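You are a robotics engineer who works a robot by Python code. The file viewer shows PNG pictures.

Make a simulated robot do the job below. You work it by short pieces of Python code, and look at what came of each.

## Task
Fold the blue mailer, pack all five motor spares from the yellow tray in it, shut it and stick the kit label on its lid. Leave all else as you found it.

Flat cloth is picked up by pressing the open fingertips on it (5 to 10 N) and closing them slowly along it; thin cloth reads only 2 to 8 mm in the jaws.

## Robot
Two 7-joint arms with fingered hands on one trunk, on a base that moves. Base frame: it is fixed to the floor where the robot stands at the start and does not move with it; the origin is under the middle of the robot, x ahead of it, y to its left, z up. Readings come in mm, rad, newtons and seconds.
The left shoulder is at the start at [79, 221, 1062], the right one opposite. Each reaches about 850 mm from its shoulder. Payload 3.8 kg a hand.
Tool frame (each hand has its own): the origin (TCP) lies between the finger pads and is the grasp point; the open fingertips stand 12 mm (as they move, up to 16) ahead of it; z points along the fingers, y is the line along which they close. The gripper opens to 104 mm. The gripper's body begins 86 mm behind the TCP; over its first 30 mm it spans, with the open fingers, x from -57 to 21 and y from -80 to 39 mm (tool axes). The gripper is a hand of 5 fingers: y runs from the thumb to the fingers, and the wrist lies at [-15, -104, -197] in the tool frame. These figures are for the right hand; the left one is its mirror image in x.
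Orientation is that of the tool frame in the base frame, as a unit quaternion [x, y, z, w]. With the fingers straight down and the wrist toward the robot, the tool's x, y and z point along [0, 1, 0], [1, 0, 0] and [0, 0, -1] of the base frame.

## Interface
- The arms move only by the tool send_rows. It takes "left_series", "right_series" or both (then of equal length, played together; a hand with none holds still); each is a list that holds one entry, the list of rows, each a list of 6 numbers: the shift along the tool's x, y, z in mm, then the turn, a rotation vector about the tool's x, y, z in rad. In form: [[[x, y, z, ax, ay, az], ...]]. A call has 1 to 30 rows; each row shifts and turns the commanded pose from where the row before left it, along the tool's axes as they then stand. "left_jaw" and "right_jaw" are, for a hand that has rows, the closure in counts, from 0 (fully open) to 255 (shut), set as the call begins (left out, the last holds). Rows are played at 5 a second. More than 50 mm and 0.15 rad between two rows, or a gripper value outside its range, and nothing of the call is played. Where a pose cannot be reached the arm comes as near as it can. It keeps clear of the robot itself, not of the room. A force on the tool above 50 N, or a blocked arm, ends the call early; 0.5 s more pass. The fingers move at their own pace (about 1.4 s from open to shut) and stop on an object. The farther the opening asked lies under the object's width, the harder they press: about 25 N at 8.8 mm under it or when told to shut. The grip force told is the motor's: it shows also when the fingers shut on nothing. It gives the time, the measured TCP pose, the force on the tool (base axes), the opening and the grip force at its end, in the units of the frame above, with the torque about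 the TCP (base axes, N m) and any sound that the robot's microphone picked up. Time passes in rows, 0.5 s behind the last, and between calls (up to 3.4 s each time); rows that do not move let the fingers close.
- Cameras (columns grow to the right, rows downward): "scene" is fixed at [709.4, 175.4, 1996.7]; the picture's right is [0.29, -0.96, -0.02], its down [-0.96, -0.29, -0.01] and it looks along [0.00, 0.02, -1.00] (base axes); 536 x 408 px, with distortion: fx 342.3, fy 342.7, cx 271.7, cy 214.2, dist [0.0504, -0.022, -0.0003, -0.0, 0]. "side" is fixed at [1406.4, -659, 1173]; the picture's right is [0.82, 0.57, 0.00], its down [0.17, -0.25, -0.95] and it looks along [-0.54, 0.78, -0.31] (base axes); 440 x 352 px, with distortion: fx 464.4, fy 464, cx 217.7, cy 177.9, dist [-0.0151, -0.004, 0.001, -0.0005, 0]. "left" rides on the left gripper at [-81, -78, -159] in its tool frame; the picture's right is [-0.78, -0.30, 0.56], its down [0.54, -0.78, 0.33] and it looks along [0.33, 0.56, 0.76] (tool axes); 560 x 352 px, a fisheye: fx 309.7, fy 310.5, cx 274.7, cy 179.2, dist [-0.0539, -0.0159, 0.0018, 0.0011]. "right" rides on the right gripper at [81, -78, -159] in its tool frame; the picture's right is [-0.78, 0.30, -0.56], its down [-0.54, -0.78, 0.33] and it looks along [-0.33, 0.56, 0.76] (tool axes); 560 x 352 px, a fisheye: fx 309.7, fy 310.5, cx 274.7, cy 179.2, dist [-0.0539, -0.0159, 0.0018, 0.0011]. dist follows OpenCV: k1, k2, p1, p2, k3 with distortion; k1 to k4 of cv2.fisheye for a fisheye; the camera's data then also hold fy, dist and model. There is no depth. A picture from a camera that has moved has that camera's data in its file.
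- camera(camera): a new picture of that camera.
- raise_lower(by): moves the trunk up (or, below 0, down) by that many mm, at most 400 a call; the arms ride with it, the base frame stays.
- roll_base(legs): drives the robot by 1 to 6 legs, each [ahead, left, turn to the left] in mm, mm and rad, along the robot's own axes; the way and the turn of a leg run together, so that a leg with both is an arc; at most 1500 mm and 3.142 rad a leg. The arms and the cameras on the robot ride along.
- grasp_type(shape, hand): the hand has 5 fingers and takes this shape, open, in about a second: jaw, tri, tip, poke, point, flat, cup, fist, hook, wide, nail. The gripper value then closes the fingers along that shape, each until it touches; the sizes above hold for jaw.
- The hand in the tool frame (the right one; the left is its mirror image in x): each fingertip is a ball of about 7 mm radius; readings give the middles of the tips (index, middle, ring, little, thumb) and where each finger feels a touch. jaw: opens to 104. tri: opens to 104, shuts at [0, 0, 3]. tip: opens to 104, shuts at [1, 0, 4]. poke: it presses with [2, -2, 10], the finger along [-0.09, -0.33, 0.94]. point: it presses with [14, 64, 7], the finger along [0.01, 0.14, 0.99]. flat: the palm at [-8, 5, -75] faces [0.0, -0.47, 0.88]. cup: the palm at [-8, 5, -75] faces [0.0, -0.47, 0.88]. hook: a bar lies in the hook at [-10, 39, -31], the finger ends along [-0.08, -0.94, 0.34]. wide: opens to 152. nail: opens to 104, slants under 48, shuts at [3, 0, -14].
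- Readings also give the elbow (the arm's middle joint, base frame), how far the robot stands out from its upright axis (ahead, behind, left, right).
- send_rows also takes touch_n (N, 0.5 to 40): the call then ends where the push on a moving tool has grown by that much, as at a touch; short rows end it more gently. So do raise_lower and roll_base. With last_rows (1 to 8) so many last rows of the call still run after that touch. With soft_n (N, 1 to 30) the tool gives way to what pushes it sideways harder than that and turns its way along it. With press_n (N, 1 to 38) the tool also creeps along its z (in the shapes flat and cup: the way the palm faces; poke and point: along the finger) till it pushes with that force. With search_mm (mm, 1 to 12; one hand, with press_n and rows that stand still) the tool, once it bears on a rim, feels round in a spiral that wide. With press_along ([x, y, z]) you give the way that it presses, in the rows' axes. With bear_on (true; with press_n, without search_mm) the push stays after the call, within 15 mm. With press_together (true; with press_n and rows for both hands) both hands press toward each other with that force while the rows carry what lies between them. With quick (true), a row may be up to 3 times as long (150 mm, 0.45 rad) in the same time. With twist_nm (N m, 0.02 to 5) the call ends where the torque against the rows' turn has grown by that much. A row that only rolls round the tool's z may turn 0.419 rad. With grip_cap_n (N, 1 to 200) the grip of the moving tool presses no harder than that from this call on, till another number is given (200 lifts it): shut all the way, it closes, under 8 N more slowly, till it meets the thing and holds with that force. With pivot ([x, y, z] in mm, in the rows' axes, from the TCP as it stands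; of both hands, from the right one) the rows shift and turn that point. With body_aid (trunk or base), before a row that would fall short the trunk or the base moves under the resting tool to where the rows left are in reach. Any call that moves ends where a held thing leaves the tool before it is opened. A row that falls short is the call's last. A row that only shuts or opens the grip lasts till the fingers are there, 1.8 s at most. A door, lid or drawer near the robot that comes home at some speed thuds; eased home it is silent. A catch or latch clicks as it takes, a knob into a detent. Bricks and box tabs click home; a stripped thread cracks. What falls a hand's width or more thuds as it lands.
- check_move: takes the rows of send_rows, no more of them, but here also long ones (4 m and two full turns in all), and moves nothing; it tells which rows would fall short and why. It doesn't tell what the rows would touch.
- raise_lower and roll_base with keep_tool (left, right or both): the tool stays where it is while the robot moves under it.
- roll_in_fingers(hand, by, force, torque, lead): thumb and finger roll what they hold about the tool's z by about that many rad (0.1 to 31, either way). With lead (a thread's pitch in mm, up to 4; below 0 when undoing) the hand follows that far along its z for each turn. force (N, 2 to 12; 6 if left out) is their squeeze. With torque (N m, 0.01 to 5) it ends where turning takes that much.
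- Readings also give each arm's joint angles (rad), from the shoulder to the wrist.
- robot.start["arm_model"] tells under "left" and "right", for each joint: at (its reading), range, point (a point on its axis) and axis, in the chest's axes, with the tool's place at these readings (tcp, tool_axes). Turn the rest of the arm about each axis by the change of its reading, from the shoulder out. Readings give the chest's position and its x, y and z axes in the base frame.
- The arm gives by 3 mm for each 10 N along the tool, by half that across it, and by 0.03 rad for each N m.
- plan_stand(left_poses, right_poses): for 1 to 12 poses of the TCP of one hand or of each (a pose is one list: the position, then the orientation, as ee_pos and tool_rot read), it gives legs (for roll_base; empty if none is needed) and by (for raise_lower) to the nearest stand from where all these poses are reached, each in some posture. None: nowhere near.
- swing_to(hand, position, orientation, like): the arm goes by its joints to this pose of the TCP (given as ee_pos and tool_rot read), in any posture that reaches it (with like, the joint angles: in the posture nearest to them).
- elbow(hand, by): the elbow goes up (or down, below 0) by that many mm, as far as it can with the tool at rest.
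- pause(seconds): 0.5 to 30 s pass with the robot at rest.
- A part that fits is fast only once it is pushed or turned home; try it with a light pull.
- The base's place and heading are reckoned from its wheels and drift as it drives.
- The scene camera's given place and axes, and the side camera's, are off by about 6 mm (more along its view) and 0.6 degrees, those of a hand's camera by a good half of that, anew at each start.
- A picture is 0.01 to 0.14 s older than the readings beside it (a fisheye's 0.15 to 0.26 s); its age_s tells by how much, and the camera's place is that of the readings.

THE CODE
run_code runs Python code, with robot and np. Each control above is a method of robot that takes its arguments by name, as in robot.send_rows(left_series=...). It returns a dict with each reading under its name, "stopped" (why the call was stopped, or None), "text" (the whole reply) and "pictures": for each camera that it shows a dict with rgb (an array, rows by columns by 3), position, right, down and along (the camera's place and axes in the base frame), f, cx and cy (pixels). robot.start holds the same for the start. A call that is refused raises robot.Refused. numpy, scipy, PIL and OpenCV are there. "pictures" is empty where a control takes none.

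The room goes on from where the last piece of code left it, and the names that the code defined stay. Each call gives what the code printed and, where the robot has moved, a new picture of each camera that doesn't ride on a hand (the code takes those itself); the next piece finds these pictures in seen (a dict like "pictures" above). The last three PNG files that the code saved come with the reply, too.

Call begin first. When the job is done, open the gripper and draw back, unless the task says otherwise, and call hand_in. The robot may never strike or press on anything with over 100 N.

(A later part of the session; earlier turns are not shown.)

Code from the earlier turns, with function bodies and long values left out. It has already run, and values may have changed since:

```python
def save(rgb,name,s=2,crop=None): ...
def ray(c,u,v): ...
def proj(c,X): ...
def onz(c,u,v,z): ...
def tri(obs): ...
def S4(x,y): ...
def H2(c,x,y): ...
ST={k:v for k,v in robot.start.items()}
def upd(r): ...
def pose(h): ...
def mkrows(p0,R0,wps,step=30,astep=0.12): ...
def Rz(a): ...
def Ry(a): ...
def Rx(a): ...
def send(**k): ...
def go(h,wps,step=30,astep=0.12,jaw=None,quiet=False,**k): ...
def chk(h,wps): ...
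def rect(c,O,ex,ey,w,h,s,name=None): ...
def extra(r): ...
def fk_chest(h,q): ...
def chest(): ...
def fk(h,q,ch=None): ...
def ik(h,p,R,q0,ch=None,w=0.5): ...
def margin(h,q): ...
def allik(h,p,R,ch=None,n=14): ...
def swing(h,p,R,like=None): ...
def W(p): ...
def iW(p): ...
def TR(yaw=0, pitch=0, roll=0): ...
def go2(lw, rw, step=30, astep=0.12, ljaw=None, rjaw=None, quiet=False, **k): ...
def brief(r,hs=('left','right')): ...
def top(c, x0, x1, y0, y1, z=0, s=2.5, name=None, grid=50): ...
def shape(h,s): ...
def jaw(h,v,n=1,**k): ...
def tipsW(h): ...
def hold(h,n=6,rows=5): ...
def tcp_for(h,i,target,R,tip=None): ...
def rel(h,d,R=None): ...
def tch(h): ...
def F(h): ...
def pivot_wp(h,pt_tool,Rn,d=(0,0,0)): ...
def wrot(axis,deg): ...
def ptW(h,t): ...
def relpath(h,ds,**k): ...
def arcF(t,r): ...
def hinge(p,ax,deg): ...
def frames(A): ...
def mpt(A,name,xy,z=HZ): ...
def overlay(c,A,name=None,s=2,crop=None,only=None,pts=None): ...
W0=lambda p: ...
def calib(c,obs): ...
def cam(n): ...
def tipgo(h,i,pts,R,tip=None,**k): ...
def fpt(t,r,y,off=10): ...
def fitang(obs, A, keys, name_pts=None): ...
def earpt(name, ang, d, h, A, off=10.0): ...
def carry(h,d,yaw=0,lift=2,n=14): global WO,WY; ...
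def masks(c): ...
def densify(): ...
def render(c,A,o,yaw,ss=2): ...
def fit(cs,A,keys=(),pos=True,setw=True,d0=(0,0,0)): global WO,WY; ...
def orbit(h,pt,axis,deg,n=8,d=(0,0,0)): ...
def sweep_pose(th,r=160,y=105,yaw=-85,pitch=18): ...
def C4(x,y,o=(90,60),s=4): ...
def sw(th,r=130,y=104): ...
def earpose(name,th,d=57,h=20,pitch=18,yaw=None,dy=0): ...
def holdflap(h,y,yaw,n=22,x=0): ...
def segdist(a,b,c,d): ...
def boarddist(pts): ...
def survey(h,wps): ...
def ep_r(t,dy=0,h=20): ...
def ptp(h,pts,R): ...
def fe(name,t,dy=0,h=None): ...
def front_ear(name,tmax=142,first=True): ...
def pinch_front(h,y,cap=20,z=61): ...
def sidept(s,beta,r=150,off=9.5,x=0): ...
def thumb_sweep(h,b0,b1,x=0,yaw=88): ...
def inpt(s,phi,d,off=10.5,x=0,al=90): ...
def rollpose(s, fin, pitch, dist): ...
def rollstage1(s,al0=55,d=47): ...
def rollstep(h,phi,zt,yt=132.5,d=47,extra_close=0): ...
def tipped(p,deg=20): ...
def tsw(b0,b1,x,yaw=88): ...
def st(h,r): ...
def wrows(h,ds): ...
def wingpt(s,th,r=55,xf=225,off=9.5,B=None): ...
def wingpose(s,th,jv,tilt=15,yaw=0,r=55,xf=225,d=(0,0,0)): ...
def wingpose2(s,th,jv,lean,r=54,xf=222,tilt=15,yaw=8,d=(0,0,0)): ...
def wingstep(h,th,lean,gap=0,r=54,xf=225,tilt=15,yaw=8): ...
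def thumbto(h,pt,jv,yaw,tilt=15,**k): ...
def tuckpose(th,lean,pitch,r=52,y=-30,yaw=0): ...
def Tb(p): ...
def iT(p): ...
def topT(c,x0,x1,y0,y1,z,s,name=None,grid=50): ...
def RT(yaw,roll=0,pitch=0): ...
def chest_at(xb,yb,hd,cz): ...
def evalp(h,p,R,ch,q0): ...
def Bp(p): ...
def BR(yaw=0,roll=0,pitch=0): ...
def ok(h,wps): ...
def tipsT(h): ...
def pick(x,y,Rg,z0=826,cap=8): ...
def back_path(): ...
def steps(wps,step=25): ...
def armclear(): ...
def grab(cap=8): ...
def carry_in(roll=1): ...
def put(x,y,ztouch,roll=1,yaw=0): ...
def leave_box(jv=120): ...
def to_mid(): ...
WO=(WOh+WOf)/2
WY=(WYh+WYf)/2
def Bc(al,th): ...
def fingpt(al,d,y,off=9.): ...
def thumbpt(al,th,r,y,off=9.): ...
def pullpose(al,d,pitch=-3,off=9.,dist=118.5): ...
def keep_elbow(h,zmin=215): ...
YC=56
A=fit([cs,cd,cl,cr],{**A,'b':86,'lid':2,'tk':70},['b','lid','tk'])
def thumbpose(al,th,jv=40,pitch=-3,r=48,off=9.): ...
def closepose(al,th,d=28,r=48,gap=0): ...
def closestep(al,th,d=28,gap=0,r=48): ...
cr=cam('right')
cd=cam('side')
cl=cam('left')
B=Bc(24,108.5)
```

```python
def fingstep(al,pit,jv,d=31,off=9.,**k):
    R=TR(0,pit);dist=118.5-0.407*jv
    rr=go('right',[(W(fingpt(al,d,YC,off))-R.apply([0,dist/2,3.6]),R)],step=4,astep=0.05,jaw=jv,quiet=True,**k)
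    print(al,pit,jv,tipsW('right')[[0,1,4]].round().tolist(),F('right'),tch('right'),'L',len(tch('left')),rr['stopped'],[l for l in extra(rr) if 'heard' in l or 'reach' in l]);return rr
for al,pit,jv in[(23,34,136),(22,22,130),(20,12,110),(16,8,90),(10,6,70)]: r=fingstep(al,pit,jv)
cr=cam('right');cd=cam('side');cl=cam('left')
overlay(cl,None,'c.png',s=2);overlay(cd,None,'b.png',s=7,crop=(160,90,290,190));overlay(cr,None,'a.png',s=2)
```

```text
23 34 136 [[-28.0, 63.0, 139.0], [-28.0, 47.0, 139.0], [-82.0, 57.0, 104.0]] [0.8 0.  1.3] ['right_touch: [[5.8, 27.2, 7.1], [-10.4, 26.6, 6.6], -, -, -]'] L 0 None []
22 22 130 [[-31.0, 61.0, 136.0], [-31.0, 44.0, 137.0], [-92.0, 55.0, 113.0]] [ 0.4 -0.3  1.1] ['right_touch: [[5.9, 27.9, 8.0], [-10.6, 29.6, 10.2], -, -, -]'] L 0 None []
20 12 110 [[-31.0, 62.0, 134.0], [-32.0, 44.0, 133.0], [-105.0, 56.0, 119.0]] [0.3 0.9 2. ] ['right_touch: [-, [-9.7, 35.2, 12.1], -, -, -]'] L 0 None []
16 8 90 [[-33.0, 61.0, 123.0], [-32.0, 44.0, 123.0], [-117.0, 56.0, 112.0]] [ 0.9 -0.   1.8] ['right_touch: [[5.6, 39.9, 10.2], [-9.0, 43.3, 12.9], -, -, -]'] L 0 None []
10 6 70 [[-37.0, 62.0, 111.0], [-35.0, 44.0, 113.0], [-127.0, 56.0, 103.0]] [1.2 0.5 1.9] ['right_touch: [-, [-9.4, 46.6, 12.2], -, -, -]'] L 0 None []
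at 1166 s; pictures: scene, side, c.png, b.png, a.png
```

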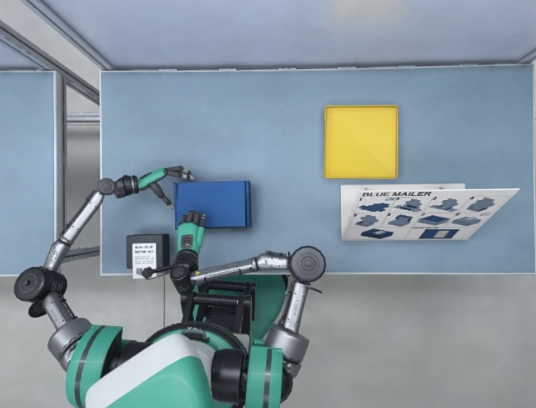

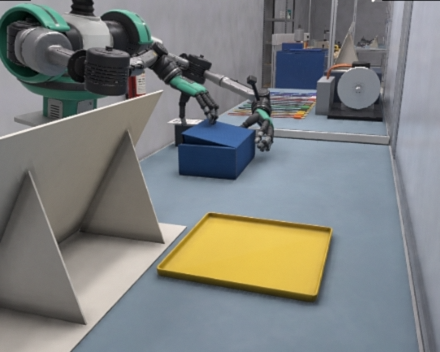

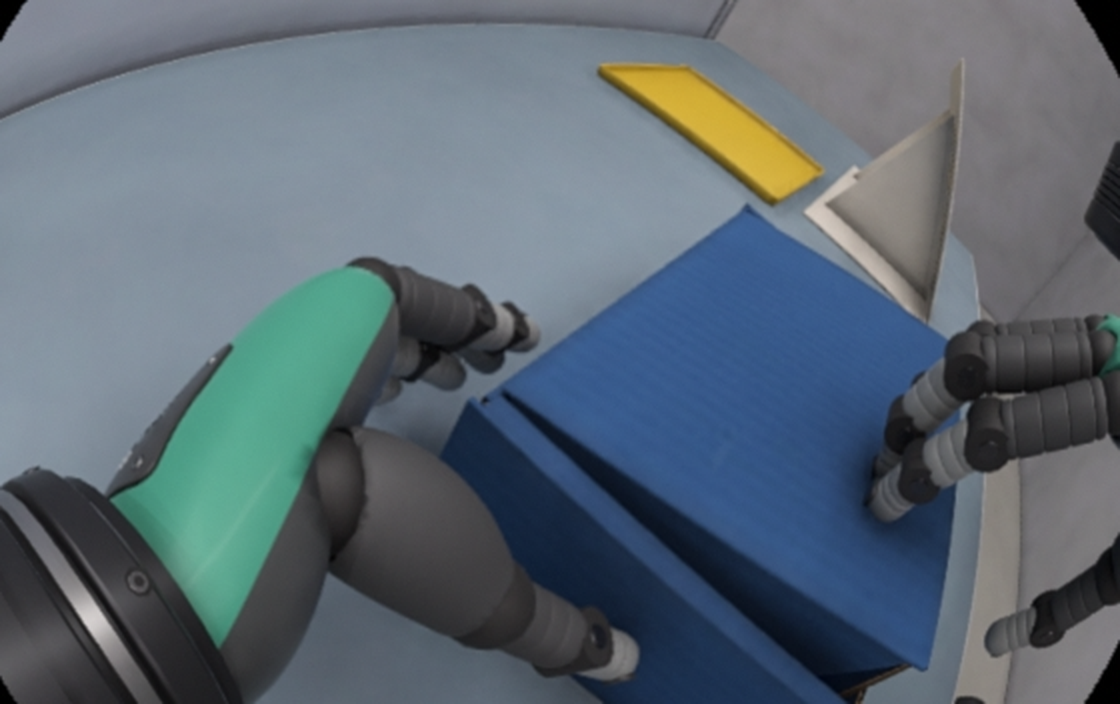

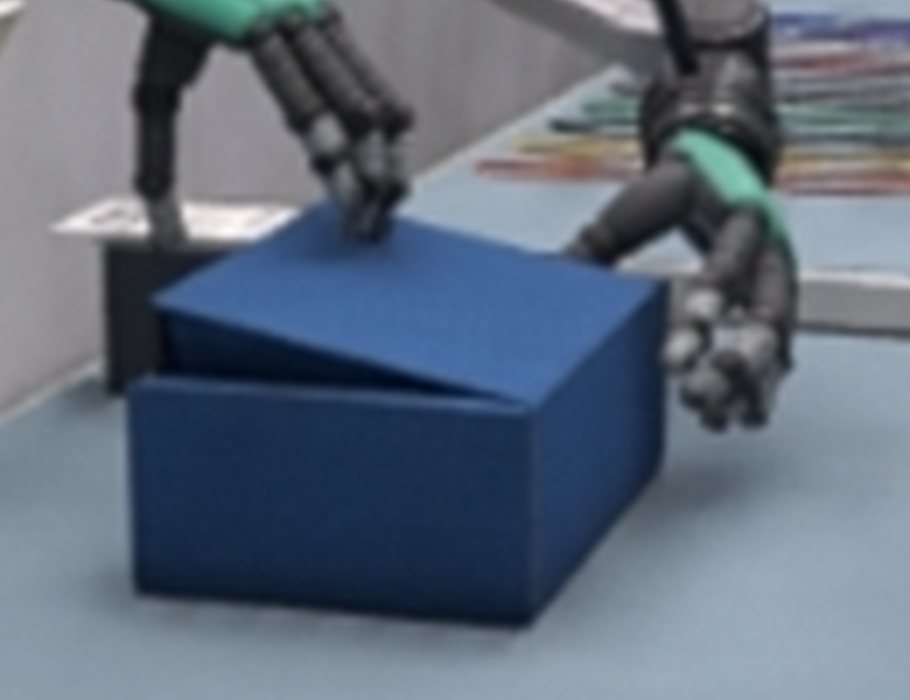

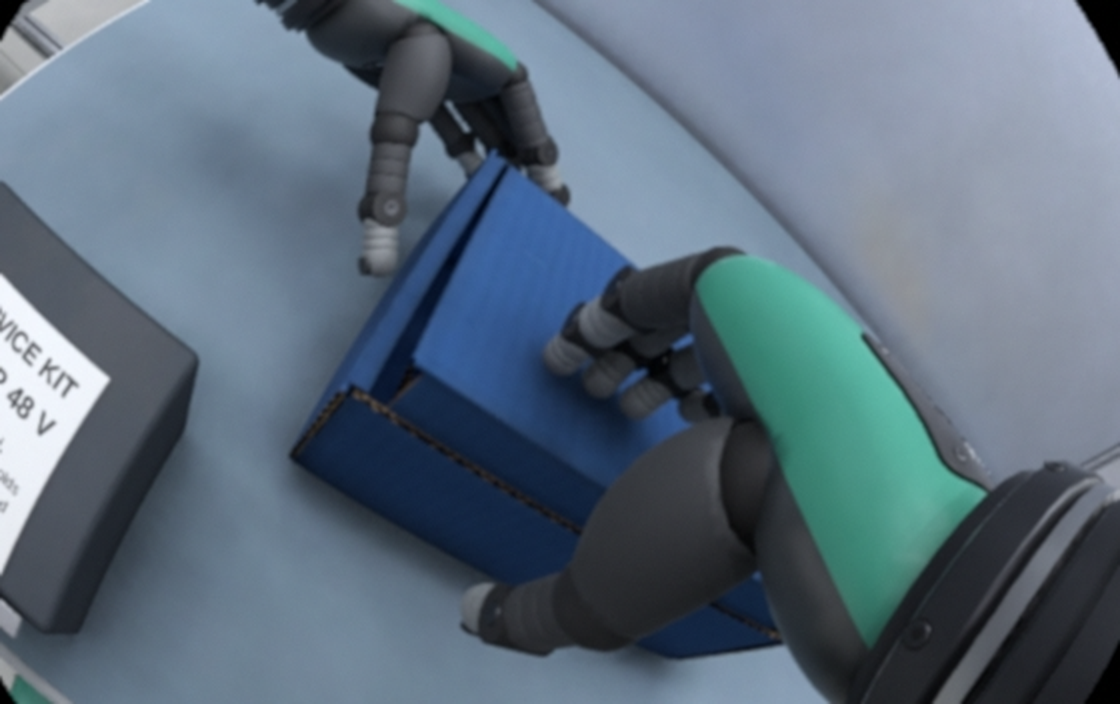

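```python
r=fingstep(4,6,70)
r=fingstep(0,6,70,touch_n=7)
cd=cam('side');overlay(cd,None,'a.png',s=7,crop=(160,90,290,190))
if not r['stopped']:
    r=relpath('right',[[0,0,-8]],step=1,touch_n=5);print(tipsW('right')[[0,1]].round(1).tolist(),extra(r))
r=upd(robot.pause(seconds=3));print(extra(r))
cd=cam('side');cl=cam('left')
overlay(cl,None,'c.png',s=2);overlay(cd,None,'b.png',s=7,crop=(160,90,290,190))
```

```text
4 6 70 [[-41.0, 62.0, 101.0], [-39.0, 45.0, 103.0], [-131.0, 56.0, 93.0]] [0.5 0.  2.5] ['right_touch: [-, [-9.8, 47.4, 12.0], -, -, -]'] L 0 None []
0 6 70 [[-44.0, 62.0, 90.0], [-46.0, 44.0, 91.0], [-134.0, 56.0, 82.0]] [ 0.6 -0.1  1.4] ['right_touch: [-, [-8.9, 44.4, 12.8], -, -, -]'] L 0 None []
t=1173.6 stop=stopped in row 8 (right hand): the force on the tool changed by as much as was asked; the commanded pose now lies on the row's line, as far along as the tool got
 right W=[-87.   57.4  86.6] F=[-0.8 -1.1  2. ] w=75.3 g=0.1
   | right_touch: [-, [-9.2, 45.6, 11.8], -, -, -]
   | stopped in row 8 (right hand): the force on the tool changed by as much as was asked; the commanded pose now lies on the row's line, as far along as the tool got
[[-42.3, 63.5, 86.7], [-41.8, 45.7, 87.7]] ['right_touch: [-, [-9.2, 45.6, 11.8], -, -, -]', "right joints allow a turn about the tool's z of: [1.396, -4.363]", "stopped in row 8 (right hand): the force on the tool changed by as much as was asked; the commanded pose now lies on the row's line, as far along as the tool got"]
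['left_mean force: [0.18, 0.15, 0.08]', 'right_mean force: [-0.42, -0.54, 1.95]', 'right_touch: [-, [-8.1, 46.3, 11.8], -, -, -]']
at 1177 s; pictures: scene, side, a.png, c.png, b.png
```

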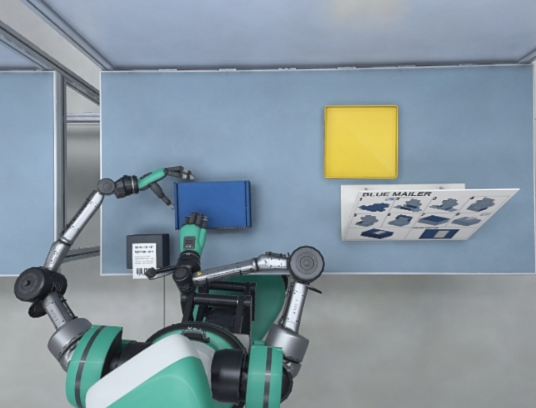

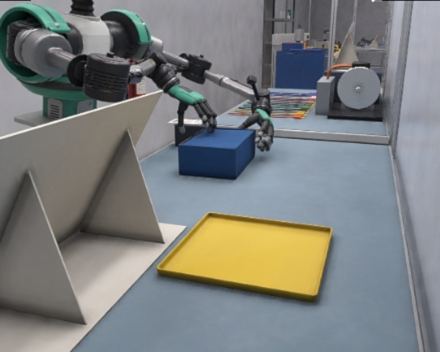

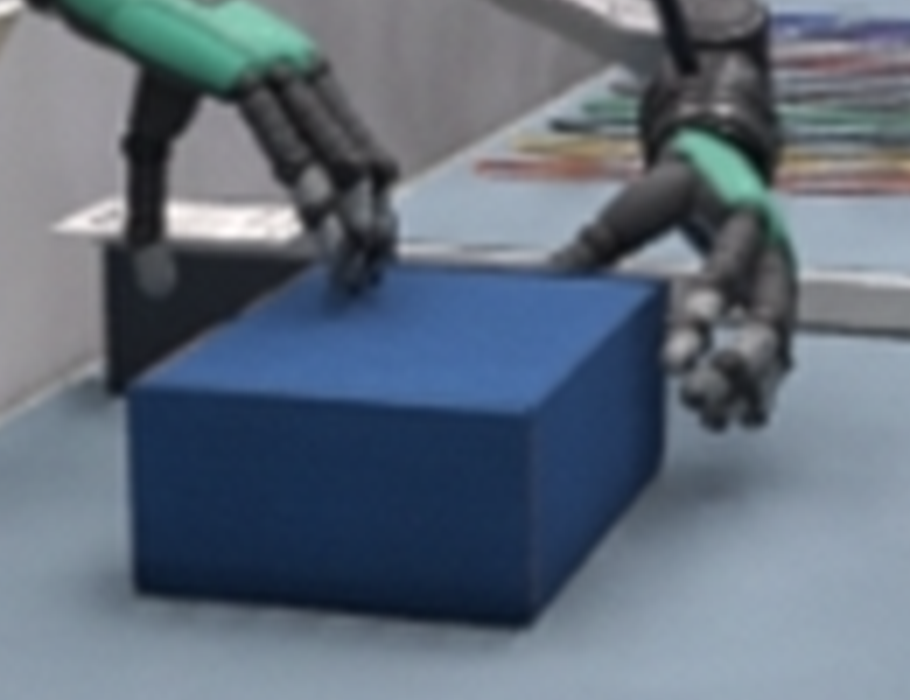

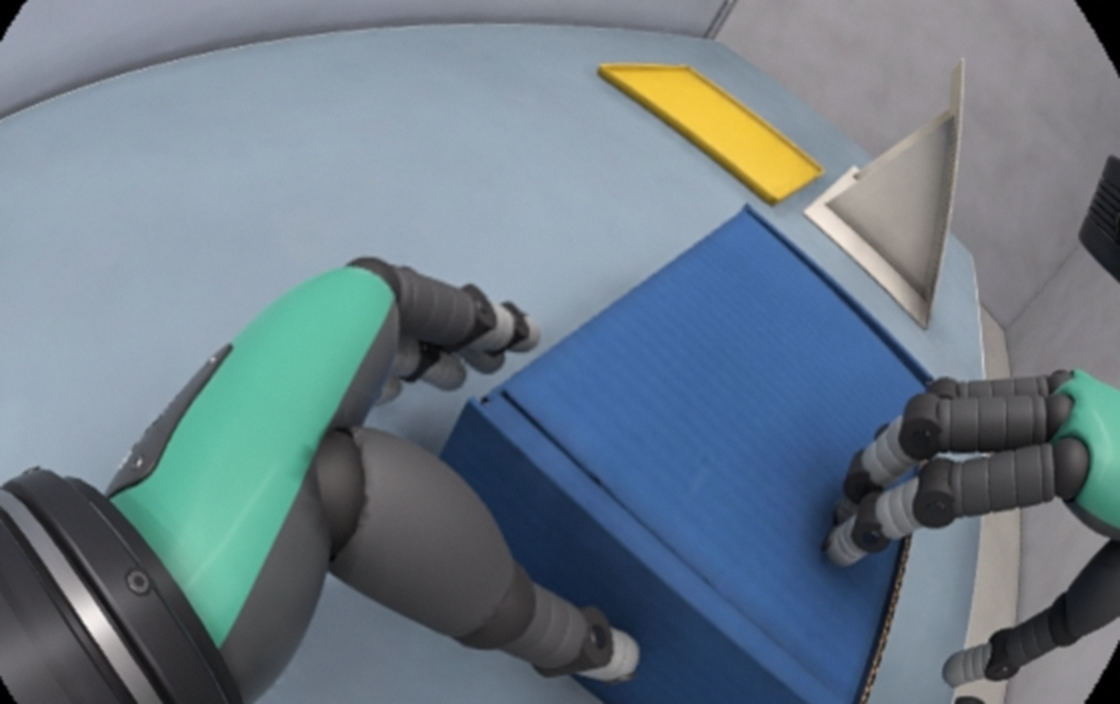

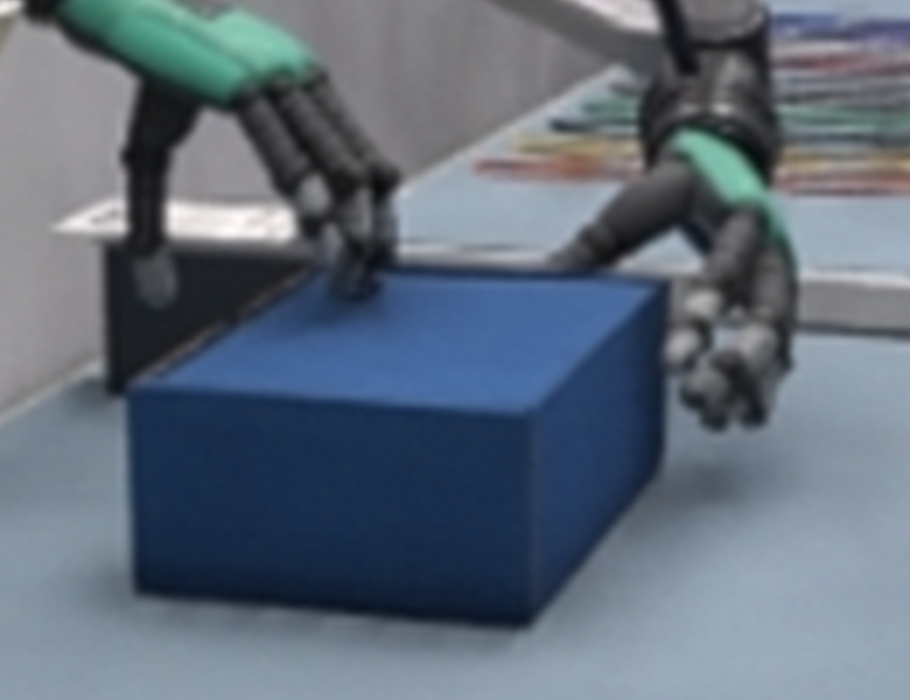

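```python
r=upd(robot.pause(seconds=6));print(extra(r))
for i in range(5):
    r=send(right_series=[wrows('right',[[0,0,1.5],[0,0,1.5],[0,0,0],[0,0,0],[0,0,0]])]);print(tipsW('right')[1].round(1),[l for l in extra(r) if l.startswith('right_') or 'heard' in l])
r=relpath('right',[[0,0,35]],step=8)
upd(robot.pause(seconds=3))
cd=cam('side');cl=cam('left');cr=cam('right')
overlay(cl,None,'c.png',s=2);overlay(cd,None,'b.png',s=7,crop=(160,90,290,190));overlay(cr,None,'a.png',s=2)
```

```text
['left_mean force: [-0.07, 0.09, -0.15]', 'right_mean force: [-0.04, 0.29, 1.4]', 'right_touch: [-, [-8.5, 45.0, 11.7], -, -, -]']
[-42.9  44.7  89.7] ['right_mean force: [-0.1, 0.04, 0.48]']
[-42.4  44.7  92.9] ['right_mean force: [0.21, -0.19, 0.02]']
[-41.8  43.4  95.1] ['right_mean force: [0.02, -0.33, -0.39]']
[-42.5  45.1  98.4] ['right_mean force: [0.27, -0.12, -0.16]']
[-41.9  45.9 101.2] ['right_mean force: [-0.26, -0.12, 0.08]']
t=1192.8 stop=None
 right W=[-87.3  57.  137.9] F=[-0.2 -0.2 -0.2] w=75.3 g=0.1
at 1197 s; pictures: scene, side, c.png, b.png, a.png
```

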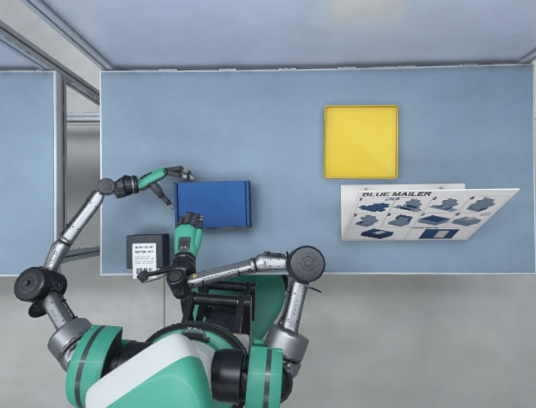

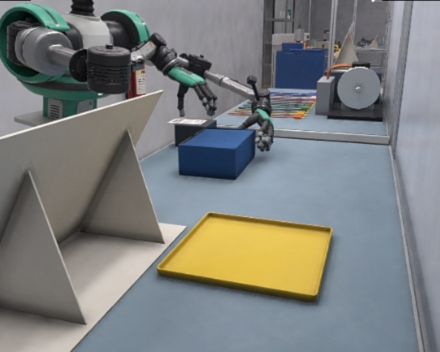

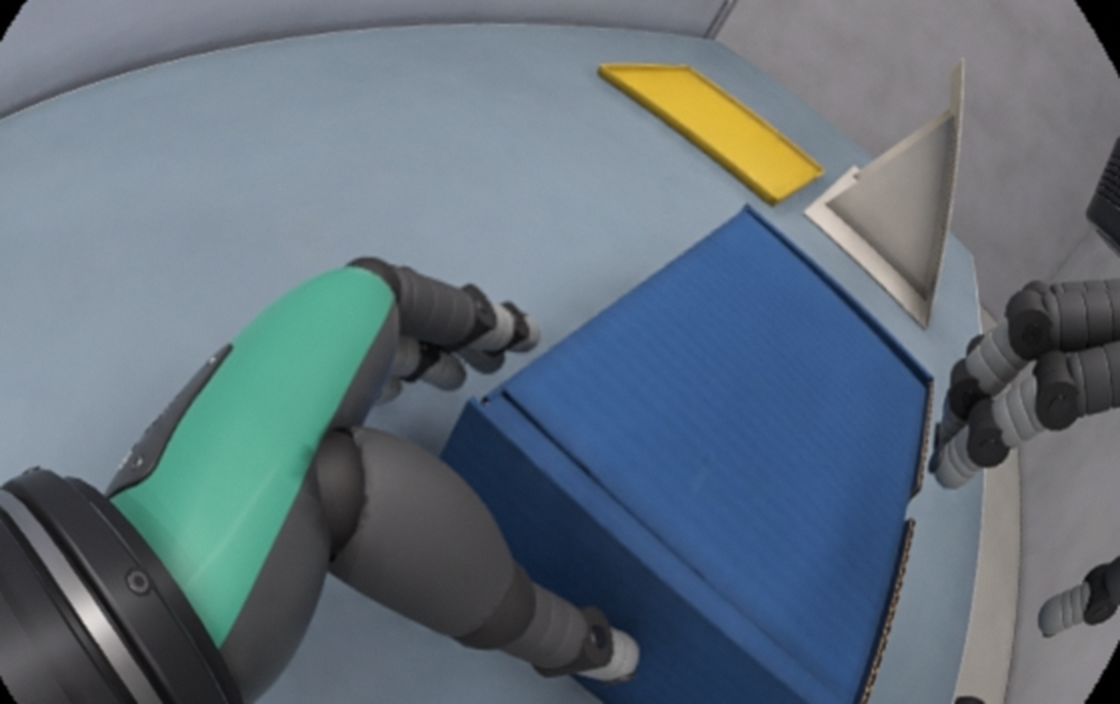

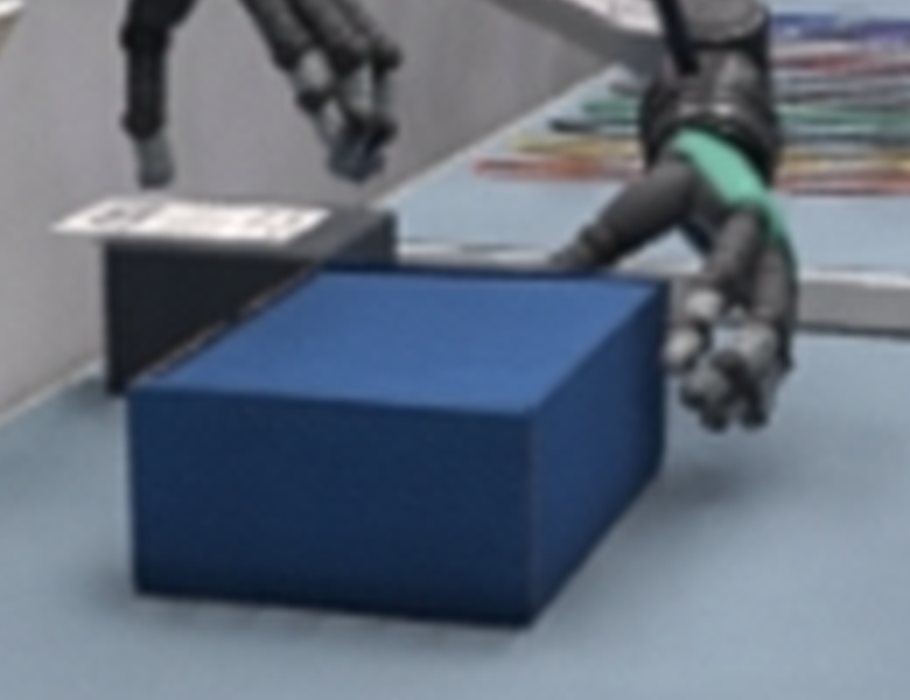

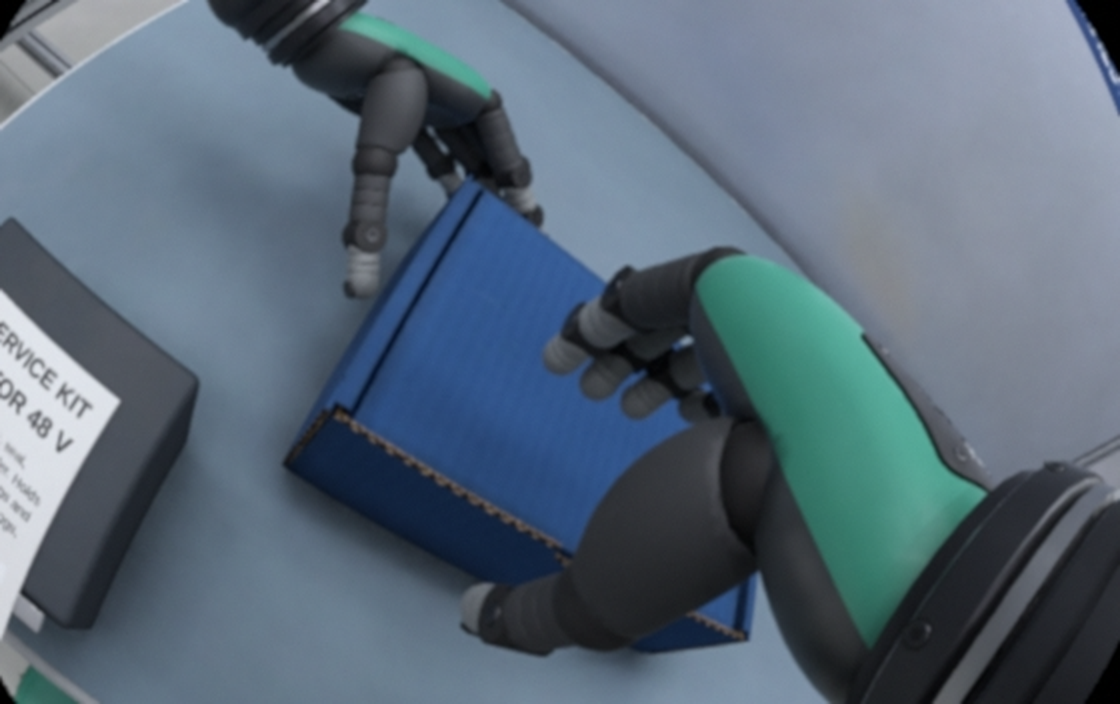

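```python
wr=[(W([-60,-60,170]),TR(10,0)),(W([-20,-230,190]),TR(45,0))]
wl=[(pose('left')[0]+Rz(WY).apply([14,12,0]),None),(pose('left')[0]+Rz(WY).apply([22,60,50]),None),(W([20,260,170]),TR(-55,0,-30)),(W([-90,300,160]),TR(-90,0,0))]
print(ok('right',wr),ok('left',wl))
r=go('left',wl,step=20,astep=0.1);r=go('right',wr,step=22,astep=0.1)
print(iW(ST['left_elbow']).round(),ST['left_joint angles'])
cs=cam('scene');cr=cam('right');cd=cam('side');cl=cam('left')
A.update(b=90,lid=91.5,tk=88)
A=fit([cs,cd,cl,cr],A,[]);print(WO,WY)
overlay(cl,A,'c.png',s=2,only=['lid','base','f','sl','sr']);overlay(cr,A,'b.png',s=2,only=['lid','base','f','sl','sr'])
topT(cs,490,690,300,520,876,4,'a.png',grid=20)
```

```text
True True
t=1203.5 stop=None
 left W=[-89.4 300.7 160.3] F=[0.8 0.5 1.2] w=97.2 g=0.1
t=1206.9 stop=None
 right W=[ -17.8 -231.2  188.9] F=[-1.3 -0.3  0.6] w=75.3 g=0.1
[-376.  549.  351.] [1.306, 1.723, -1.108, 2.121, 2.218, -1.264, -1.124]
fit [-1.  -3.7 -1.3] {} 5798
[695.84 396.77 801.  ] 18.214921470263526
at 1208 s; pictures: scene, side, c.png, b.png, a.png
```

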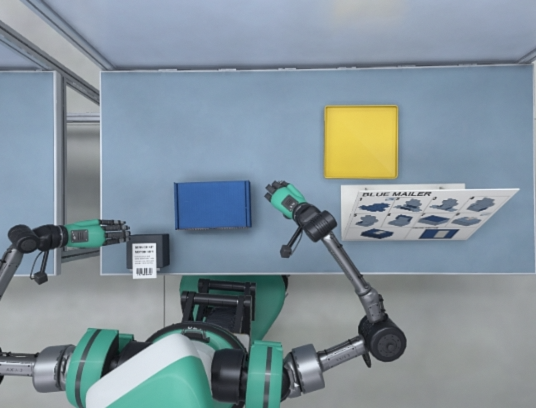

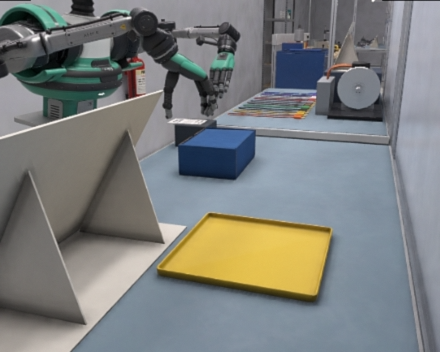

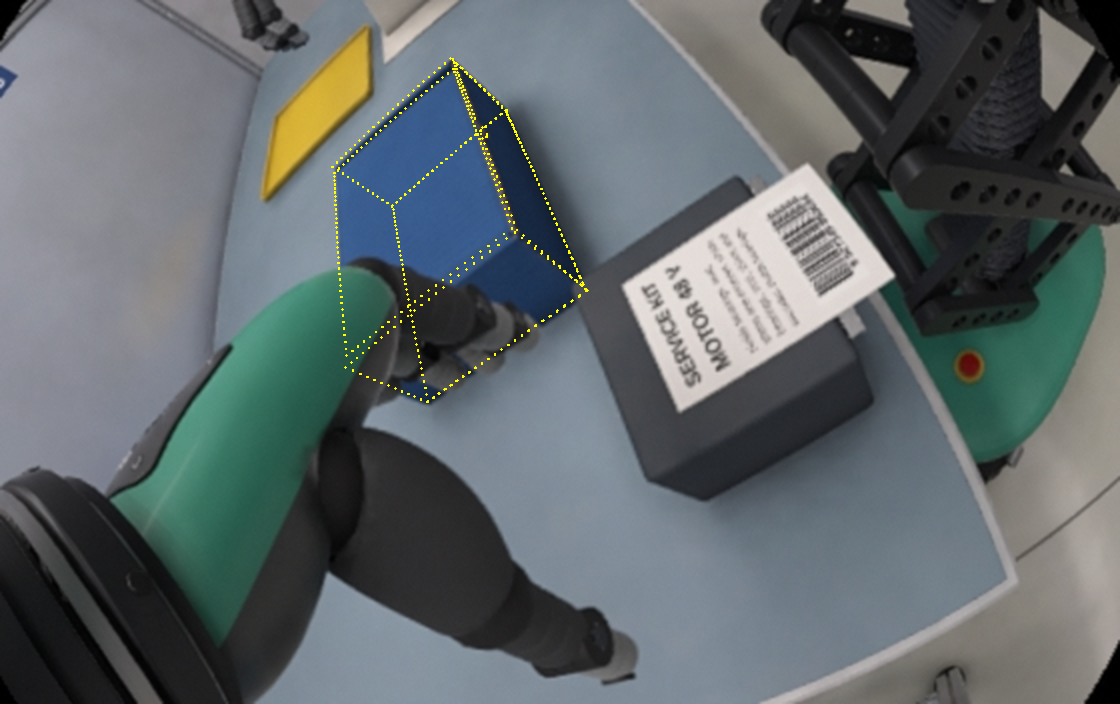

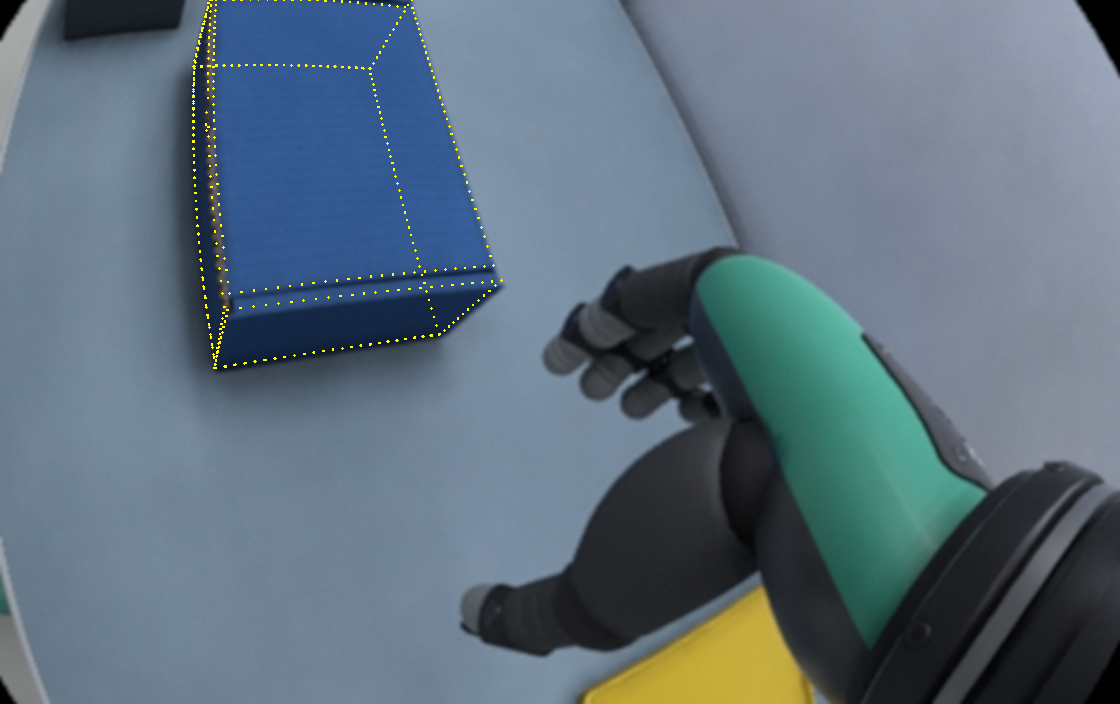

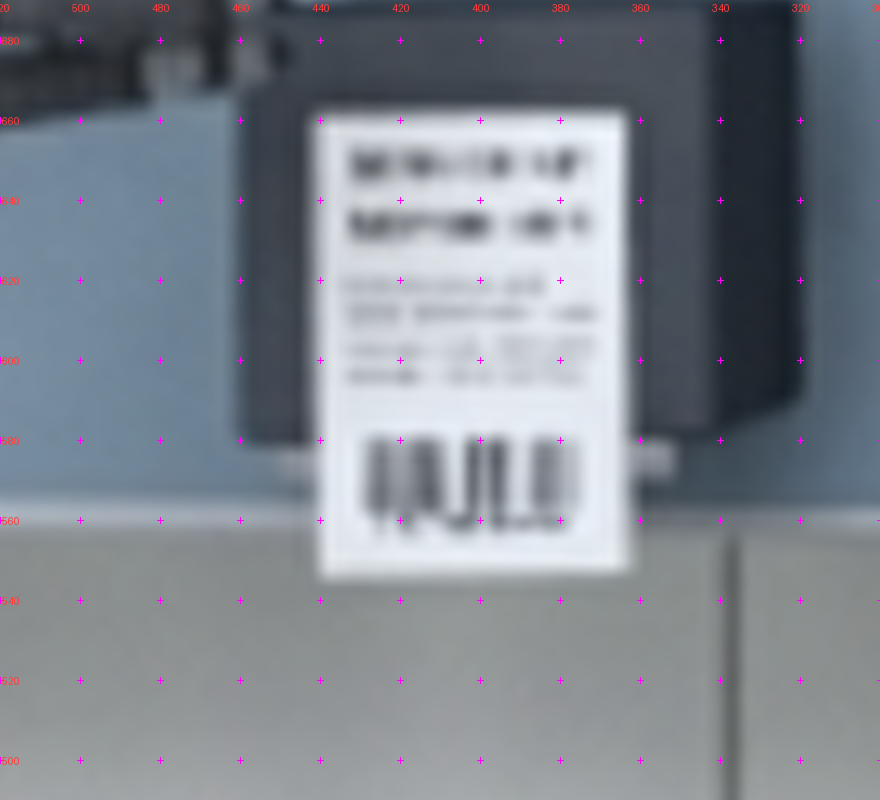

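```python
cs=cam('scene');cd=cam('side');cl=cam('left');cr=cam('right')
save(cs['rgb'],'a.png',2.2)
save(cd['rgb'],'b.png',2.4)
save(np.vstack([cl['rgb'],cr['rgb']]),'c.png',1.6)
print({k:v for k,v in ST.items() if k not in('pictures','text')})
```

```text
{'stopped': None, 'clock': 1206.9, 'left_ee_pos': [510.2, 653.7, 961.2], 'left_tool_rot': [0.986, 0.169, 0.0, -0.001], 'left_wrist_force': [-0.5, 0.1, 0.2], 'left_torque': [0.03, 0.0, 0.01], 'left_width': 97.2, 'left_grasp_force': 0.1, 'left_shape': 'jaw', 'left_fingertips': [[-6.1, 57.5, 3.1], [11.4, 58.5, 3.9], [26.7, 58.6, 0.3], [43.1, 57.9, -19.5], [0.2, -60.0, 0.8]], 'left_joint angles': [1.306, 1.723, -1.108, 2.121, 2.218, -1.264, -1.124], 'left_elbow': [157.3, 791.7, 1152.0], 'right_ee_pos': [756.2, 176.8, 989.9], 'right_tool_rot': [0.216, 0.976, 0.001, -0.002], 'right_wrist_force': [-1.1, -0.7, 0.6], 'right_torque': [0.01, 0.02, 0.0], 'right_width': 75.3, 'right_grasp_force': 0.1, 'right_shape': 'jaw', 'right_fingertips': [[6.4, 44.4, 4.9], [-11.4, 45.1, 4.0], [-26.7, 45.0, -0.2], [-41.8, 47.5, -13.7], [0.2, -45.9, 3.8]], 'right_joint angles': [1.477, 1.236, -1.134, 1.946, 1.719, -1.157, -0.243], 'right_elbow': [506.0, -157.0, 1118.1], 'trunk travel left (down, up)': [-214.0, 242.0], 'robot x, y, heading': [228.8, 280.5, 0.222], 'stands out': [563.0, 363.0, 579.0, 560.0], 'chest position': [244.4, 283.4, 1140.0], 'chest axes': [[0.9648, 0.2124, -0.1548], [-0.215, 0.9766, 0.0002], [0.1512, 0.0331, 0.9879]], 'arm_model': {'left': {'at': [1.73346, 2.18411, -1.00479, 2.29092, 1.83486, -1.26868, 0.18291], 'range': [[-1.15192, 2.96706], [-0.40143, 2.56563], [-2.56563, 2.56563], [0.03491, 2.51327], [-2.86234, 2.86234], [-2.00713, 2.00713], [-3.00197, 3.00197]], 'point': [[39.7, 151.9, 0.2], [39.7, 221.0, 0.2], [-10.1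, 292.6, -7.9], [-108.6, 474.1, -8.0], [-23.5, 483.5, 59.5], [159.7, 444.7, 180.7], [202.5, 444.7, 146.1]], 'axis': [[0.0, -1.0, -0.0001], [-0.1621, -0.0001, 0.9868], [0.568, -0.8177, 0.0932], [0.5695, 0.3088, -0.7617], [-0.8212, 0.1741, -0.5434], [-0.1147, -0.9832, -0.1417], [-0.778, 0.0002, 0.6282]], 'slides': [False, False, False, False, False, False, False], 'tcp': [309.0, 429.6, 14.7], 'tool_axes': [[0.0004, 1.0, 0.0002], [0.97, -0.0005, 0.2433], [0.2433, 0.0001, -0.97]]}, 'right': {'at': [2.20749, 0.23387, -1.50273, 1.96384, -1.79664, 1.6715, -1.43204], 'range': [[-1.15192, 2.96706], [-0.40143, 2.56563], [-2.56563, 2.56563], [0.03491, 2.51327], [-2.86234, 2.86234], [-2.00713, 2.00713], [-3.00197, 3.00197]], 'point': [[39.7, -152.2, 0.2], [39.7, -221.2, 0.2], [108.2, -241.5, 50.9], [272.4, -260.2, 174.8], [278.1, -152.2, 188.2], [241.2, 67.6, 178.4], [284.0, 67.6, 143.8]], 'axis': [[0.0, -1.0, -0.0001], [0.5947, 0.0001, -0.804], [0.7821, -0.2318, 0.5784], [-0.606, -0.0663, 0.7927], [-0.1652, 0.9853, -0.0439], [-0.6227, -0.1387, -0.7701], [0.7775, 0.0003, -0.6288]], 'slides': [False, False, False, False, False, False, False], 'tcp': [390.4, 82.6, 12.4], 'tool_axes': [[-0.0004, 1.0, -0.0001], [0.9701, 0.0004, 0.2425], [0.2425, 0.0, -0.9701]]}}, "right joints allow a turn about the tool's z of": [3.316, -2.793], 'right hand out of reach, approached as far as the arm can': 'row 1 (row 1: joint 4 at its end (1 is at the shoulder); short by 10.0 mm and 0.087 rad)', "left joints allow a turn about the tool's z of": [2.443, -1.047], 'left_mean force': [0.05, 0.07, 0.11], 'right_mean force': [0.05, 0.09, 0.09], 'left_touch': [[-0.7, 22.5, 4.3], None, None, None, [-0.1, -21.8, 2.7]], 'stopped in row 15 (left hand)': "the force on the tool changed by as much as was asked; the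 commanded pose now lies on the row's line, as far along as the tool got", 'stopped in row 3 (left hand)': "the force on the tool changed by as much as was asked; the commanded pose now lies on the row's line, as far along as the tool got", 'left_still pressing with': 10, 'stopped in row 9 (right hand)': "the force on the tool changed by as much as was asked; the commanded pose now lies on the row's line, as far along as the tool got", 'right_touch': [None, [-8.5, 45.0, 11.7], None, None, None], 'stopped in row 4 (left hand)': "the force on the tool changed by as much as was asked; the commanded pose now lies on the row's line, as far along as the tool got", 'stopped in row 6 (right hand)': "the force on the tool changed by as much as was asked; the commanded pose now lies on the row's line, as far along as the tool got", 'stopped in row 5 (right hand)': "the force on the tool changed by as much as was asked; the commanded pose now lies on the row's line, as far along as the tool got", 'left hand out of reach, approached as far as the arm can': 'row 1', 'cut short': 'leg 1', 'stopped in row 4 (right hand)': "the force on the tool changed by as much as was asked; the commanded pose now lies on the row's line, as far along as the tool got", 'right_still pressing with': 14, 'stopped in row 5 (left hand)': "the force on the tool changed by as much as was asked; the commanded pose now lies on the row's line, as far along as the tool got", 'heard': 'click, click', 'stopped in row 7 (left hand)': "the force on the tool changed by as much as was asked; the commanded pose now lies on the row's line, as far along as the tool got", 'stopped in row 9 (left hand)': "the force on the tool changed by as much as was asked; the commanded pose now lies on the row's line, as far along as the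 tool got", 'stopped in row 6 (left hand)': "the force on the tool changed by as much as was asked; the commanded pose now lies on the row's line, as far along as the tool got", 'stopped in row 8 (left hand)': "the force on the tool changed by as much as was asked; the commanded pose now lies on the row's line, as far along as the tool got", 'stopped in row 10 (left hand)': "the force on the tool changed by as much as was asked; the commanded pose now lies on the row's line, as far along as the tool got", 'stopped in row 8 (right hand)': "the force on the tool changed by as much as was asked; the commanded pose now lies on the row's line, as far along as the tool got"}
at 1210 s; pictures: a.png, b.png, c.png
```

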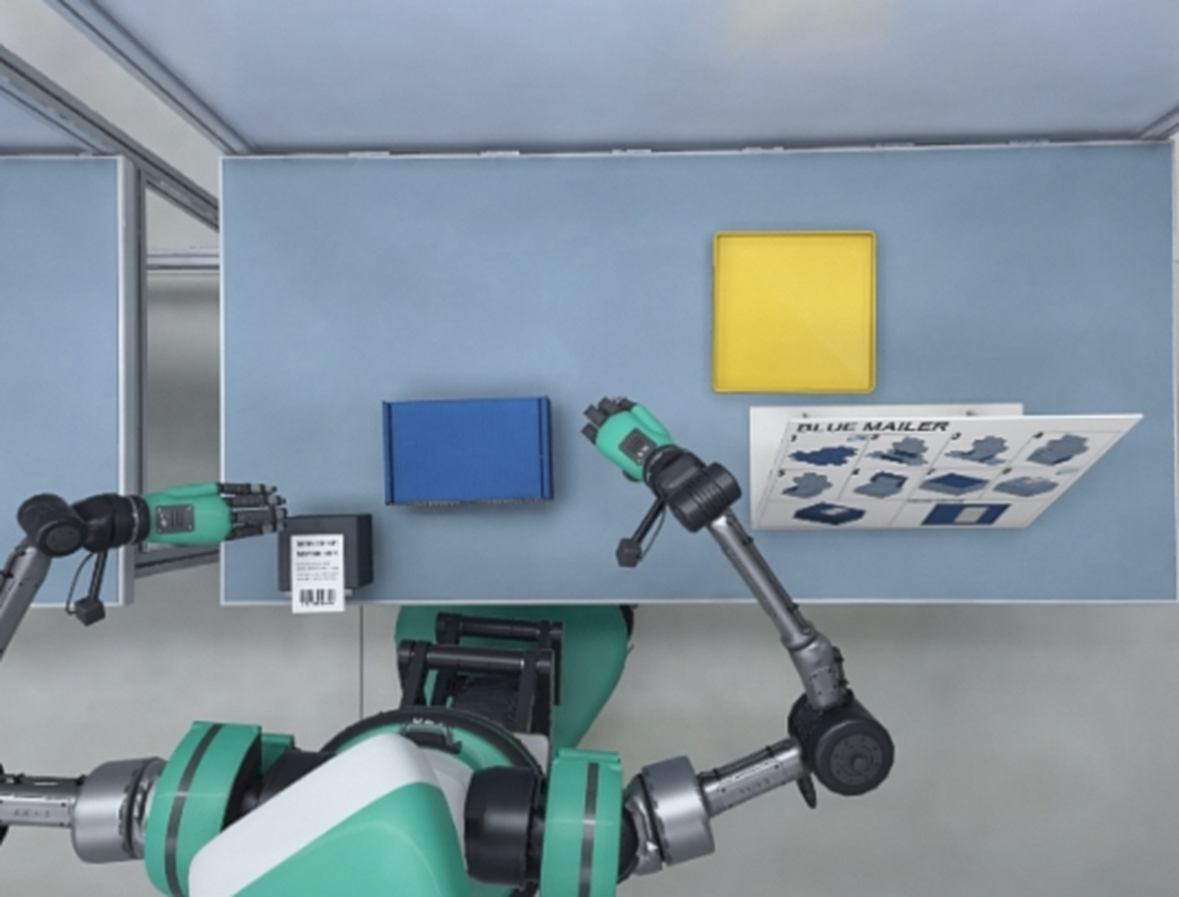

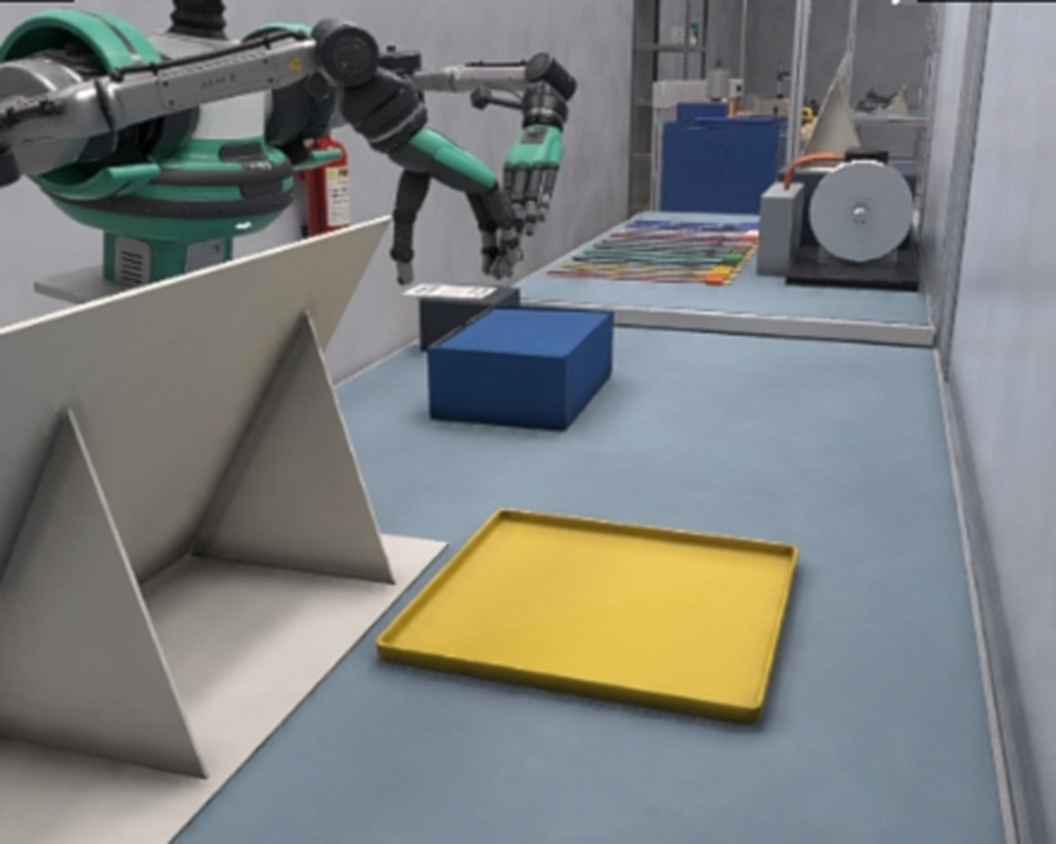

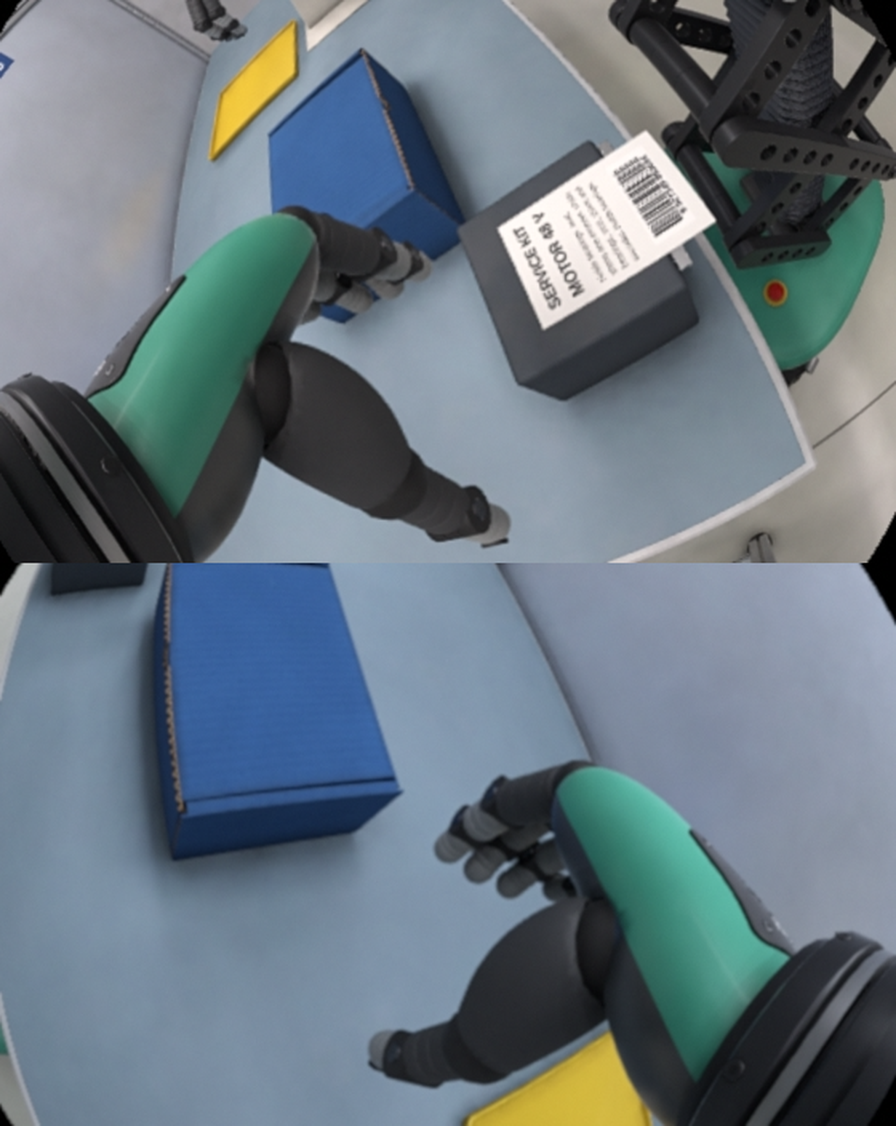

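```python
import cv2
def quad(c,box,thr):
    x0,y0,x1,y1=box
    g=np.asarray(c['rgb'])[y0:y1,x0:x1].astype(np.uint8)
    g=cv2.resize(g,None,fx=6,fy=6,interpolation=cv2.INTER_CUBIC)
    m=(g.min(2)>thr).astype(np.uint8)
    cs_,_=cv2.findContours(m,cv2.RETR_EXTERNAL,cv2.CHAIN_APPROX_NONE)
    cn=max(cs_,key=cv2.contourArea)
    ap=cv2.approxPolyDP(cv2.convexHull(cn),20,True)[:,0]
    return (ap+0.5)/6-0.5+[x0,y0]
ql=quad(cl,(300,70,460,215),190);print(ql)
qs=quad(cs,(125,235,165,285),190);print(qs)
save(cd['rgb'],'a.png',8,(155,105,235,155))
save(cl['rgb'],'b.png',4,(270,60,480,260))
save(cs['rgb'],'c.png',10,(115,225,180,290))
```

```text
[[403.75  81.92]
 [445.92 138.08]
 [339.42 204.42]
 [311.25 142.25]]
[[154.75 243.08]
 [155.75 276.92]
 [133.08 278.08]
 [132.58 244.25]]
at 1210 s; pictures: a.png, b.png, c.png
```

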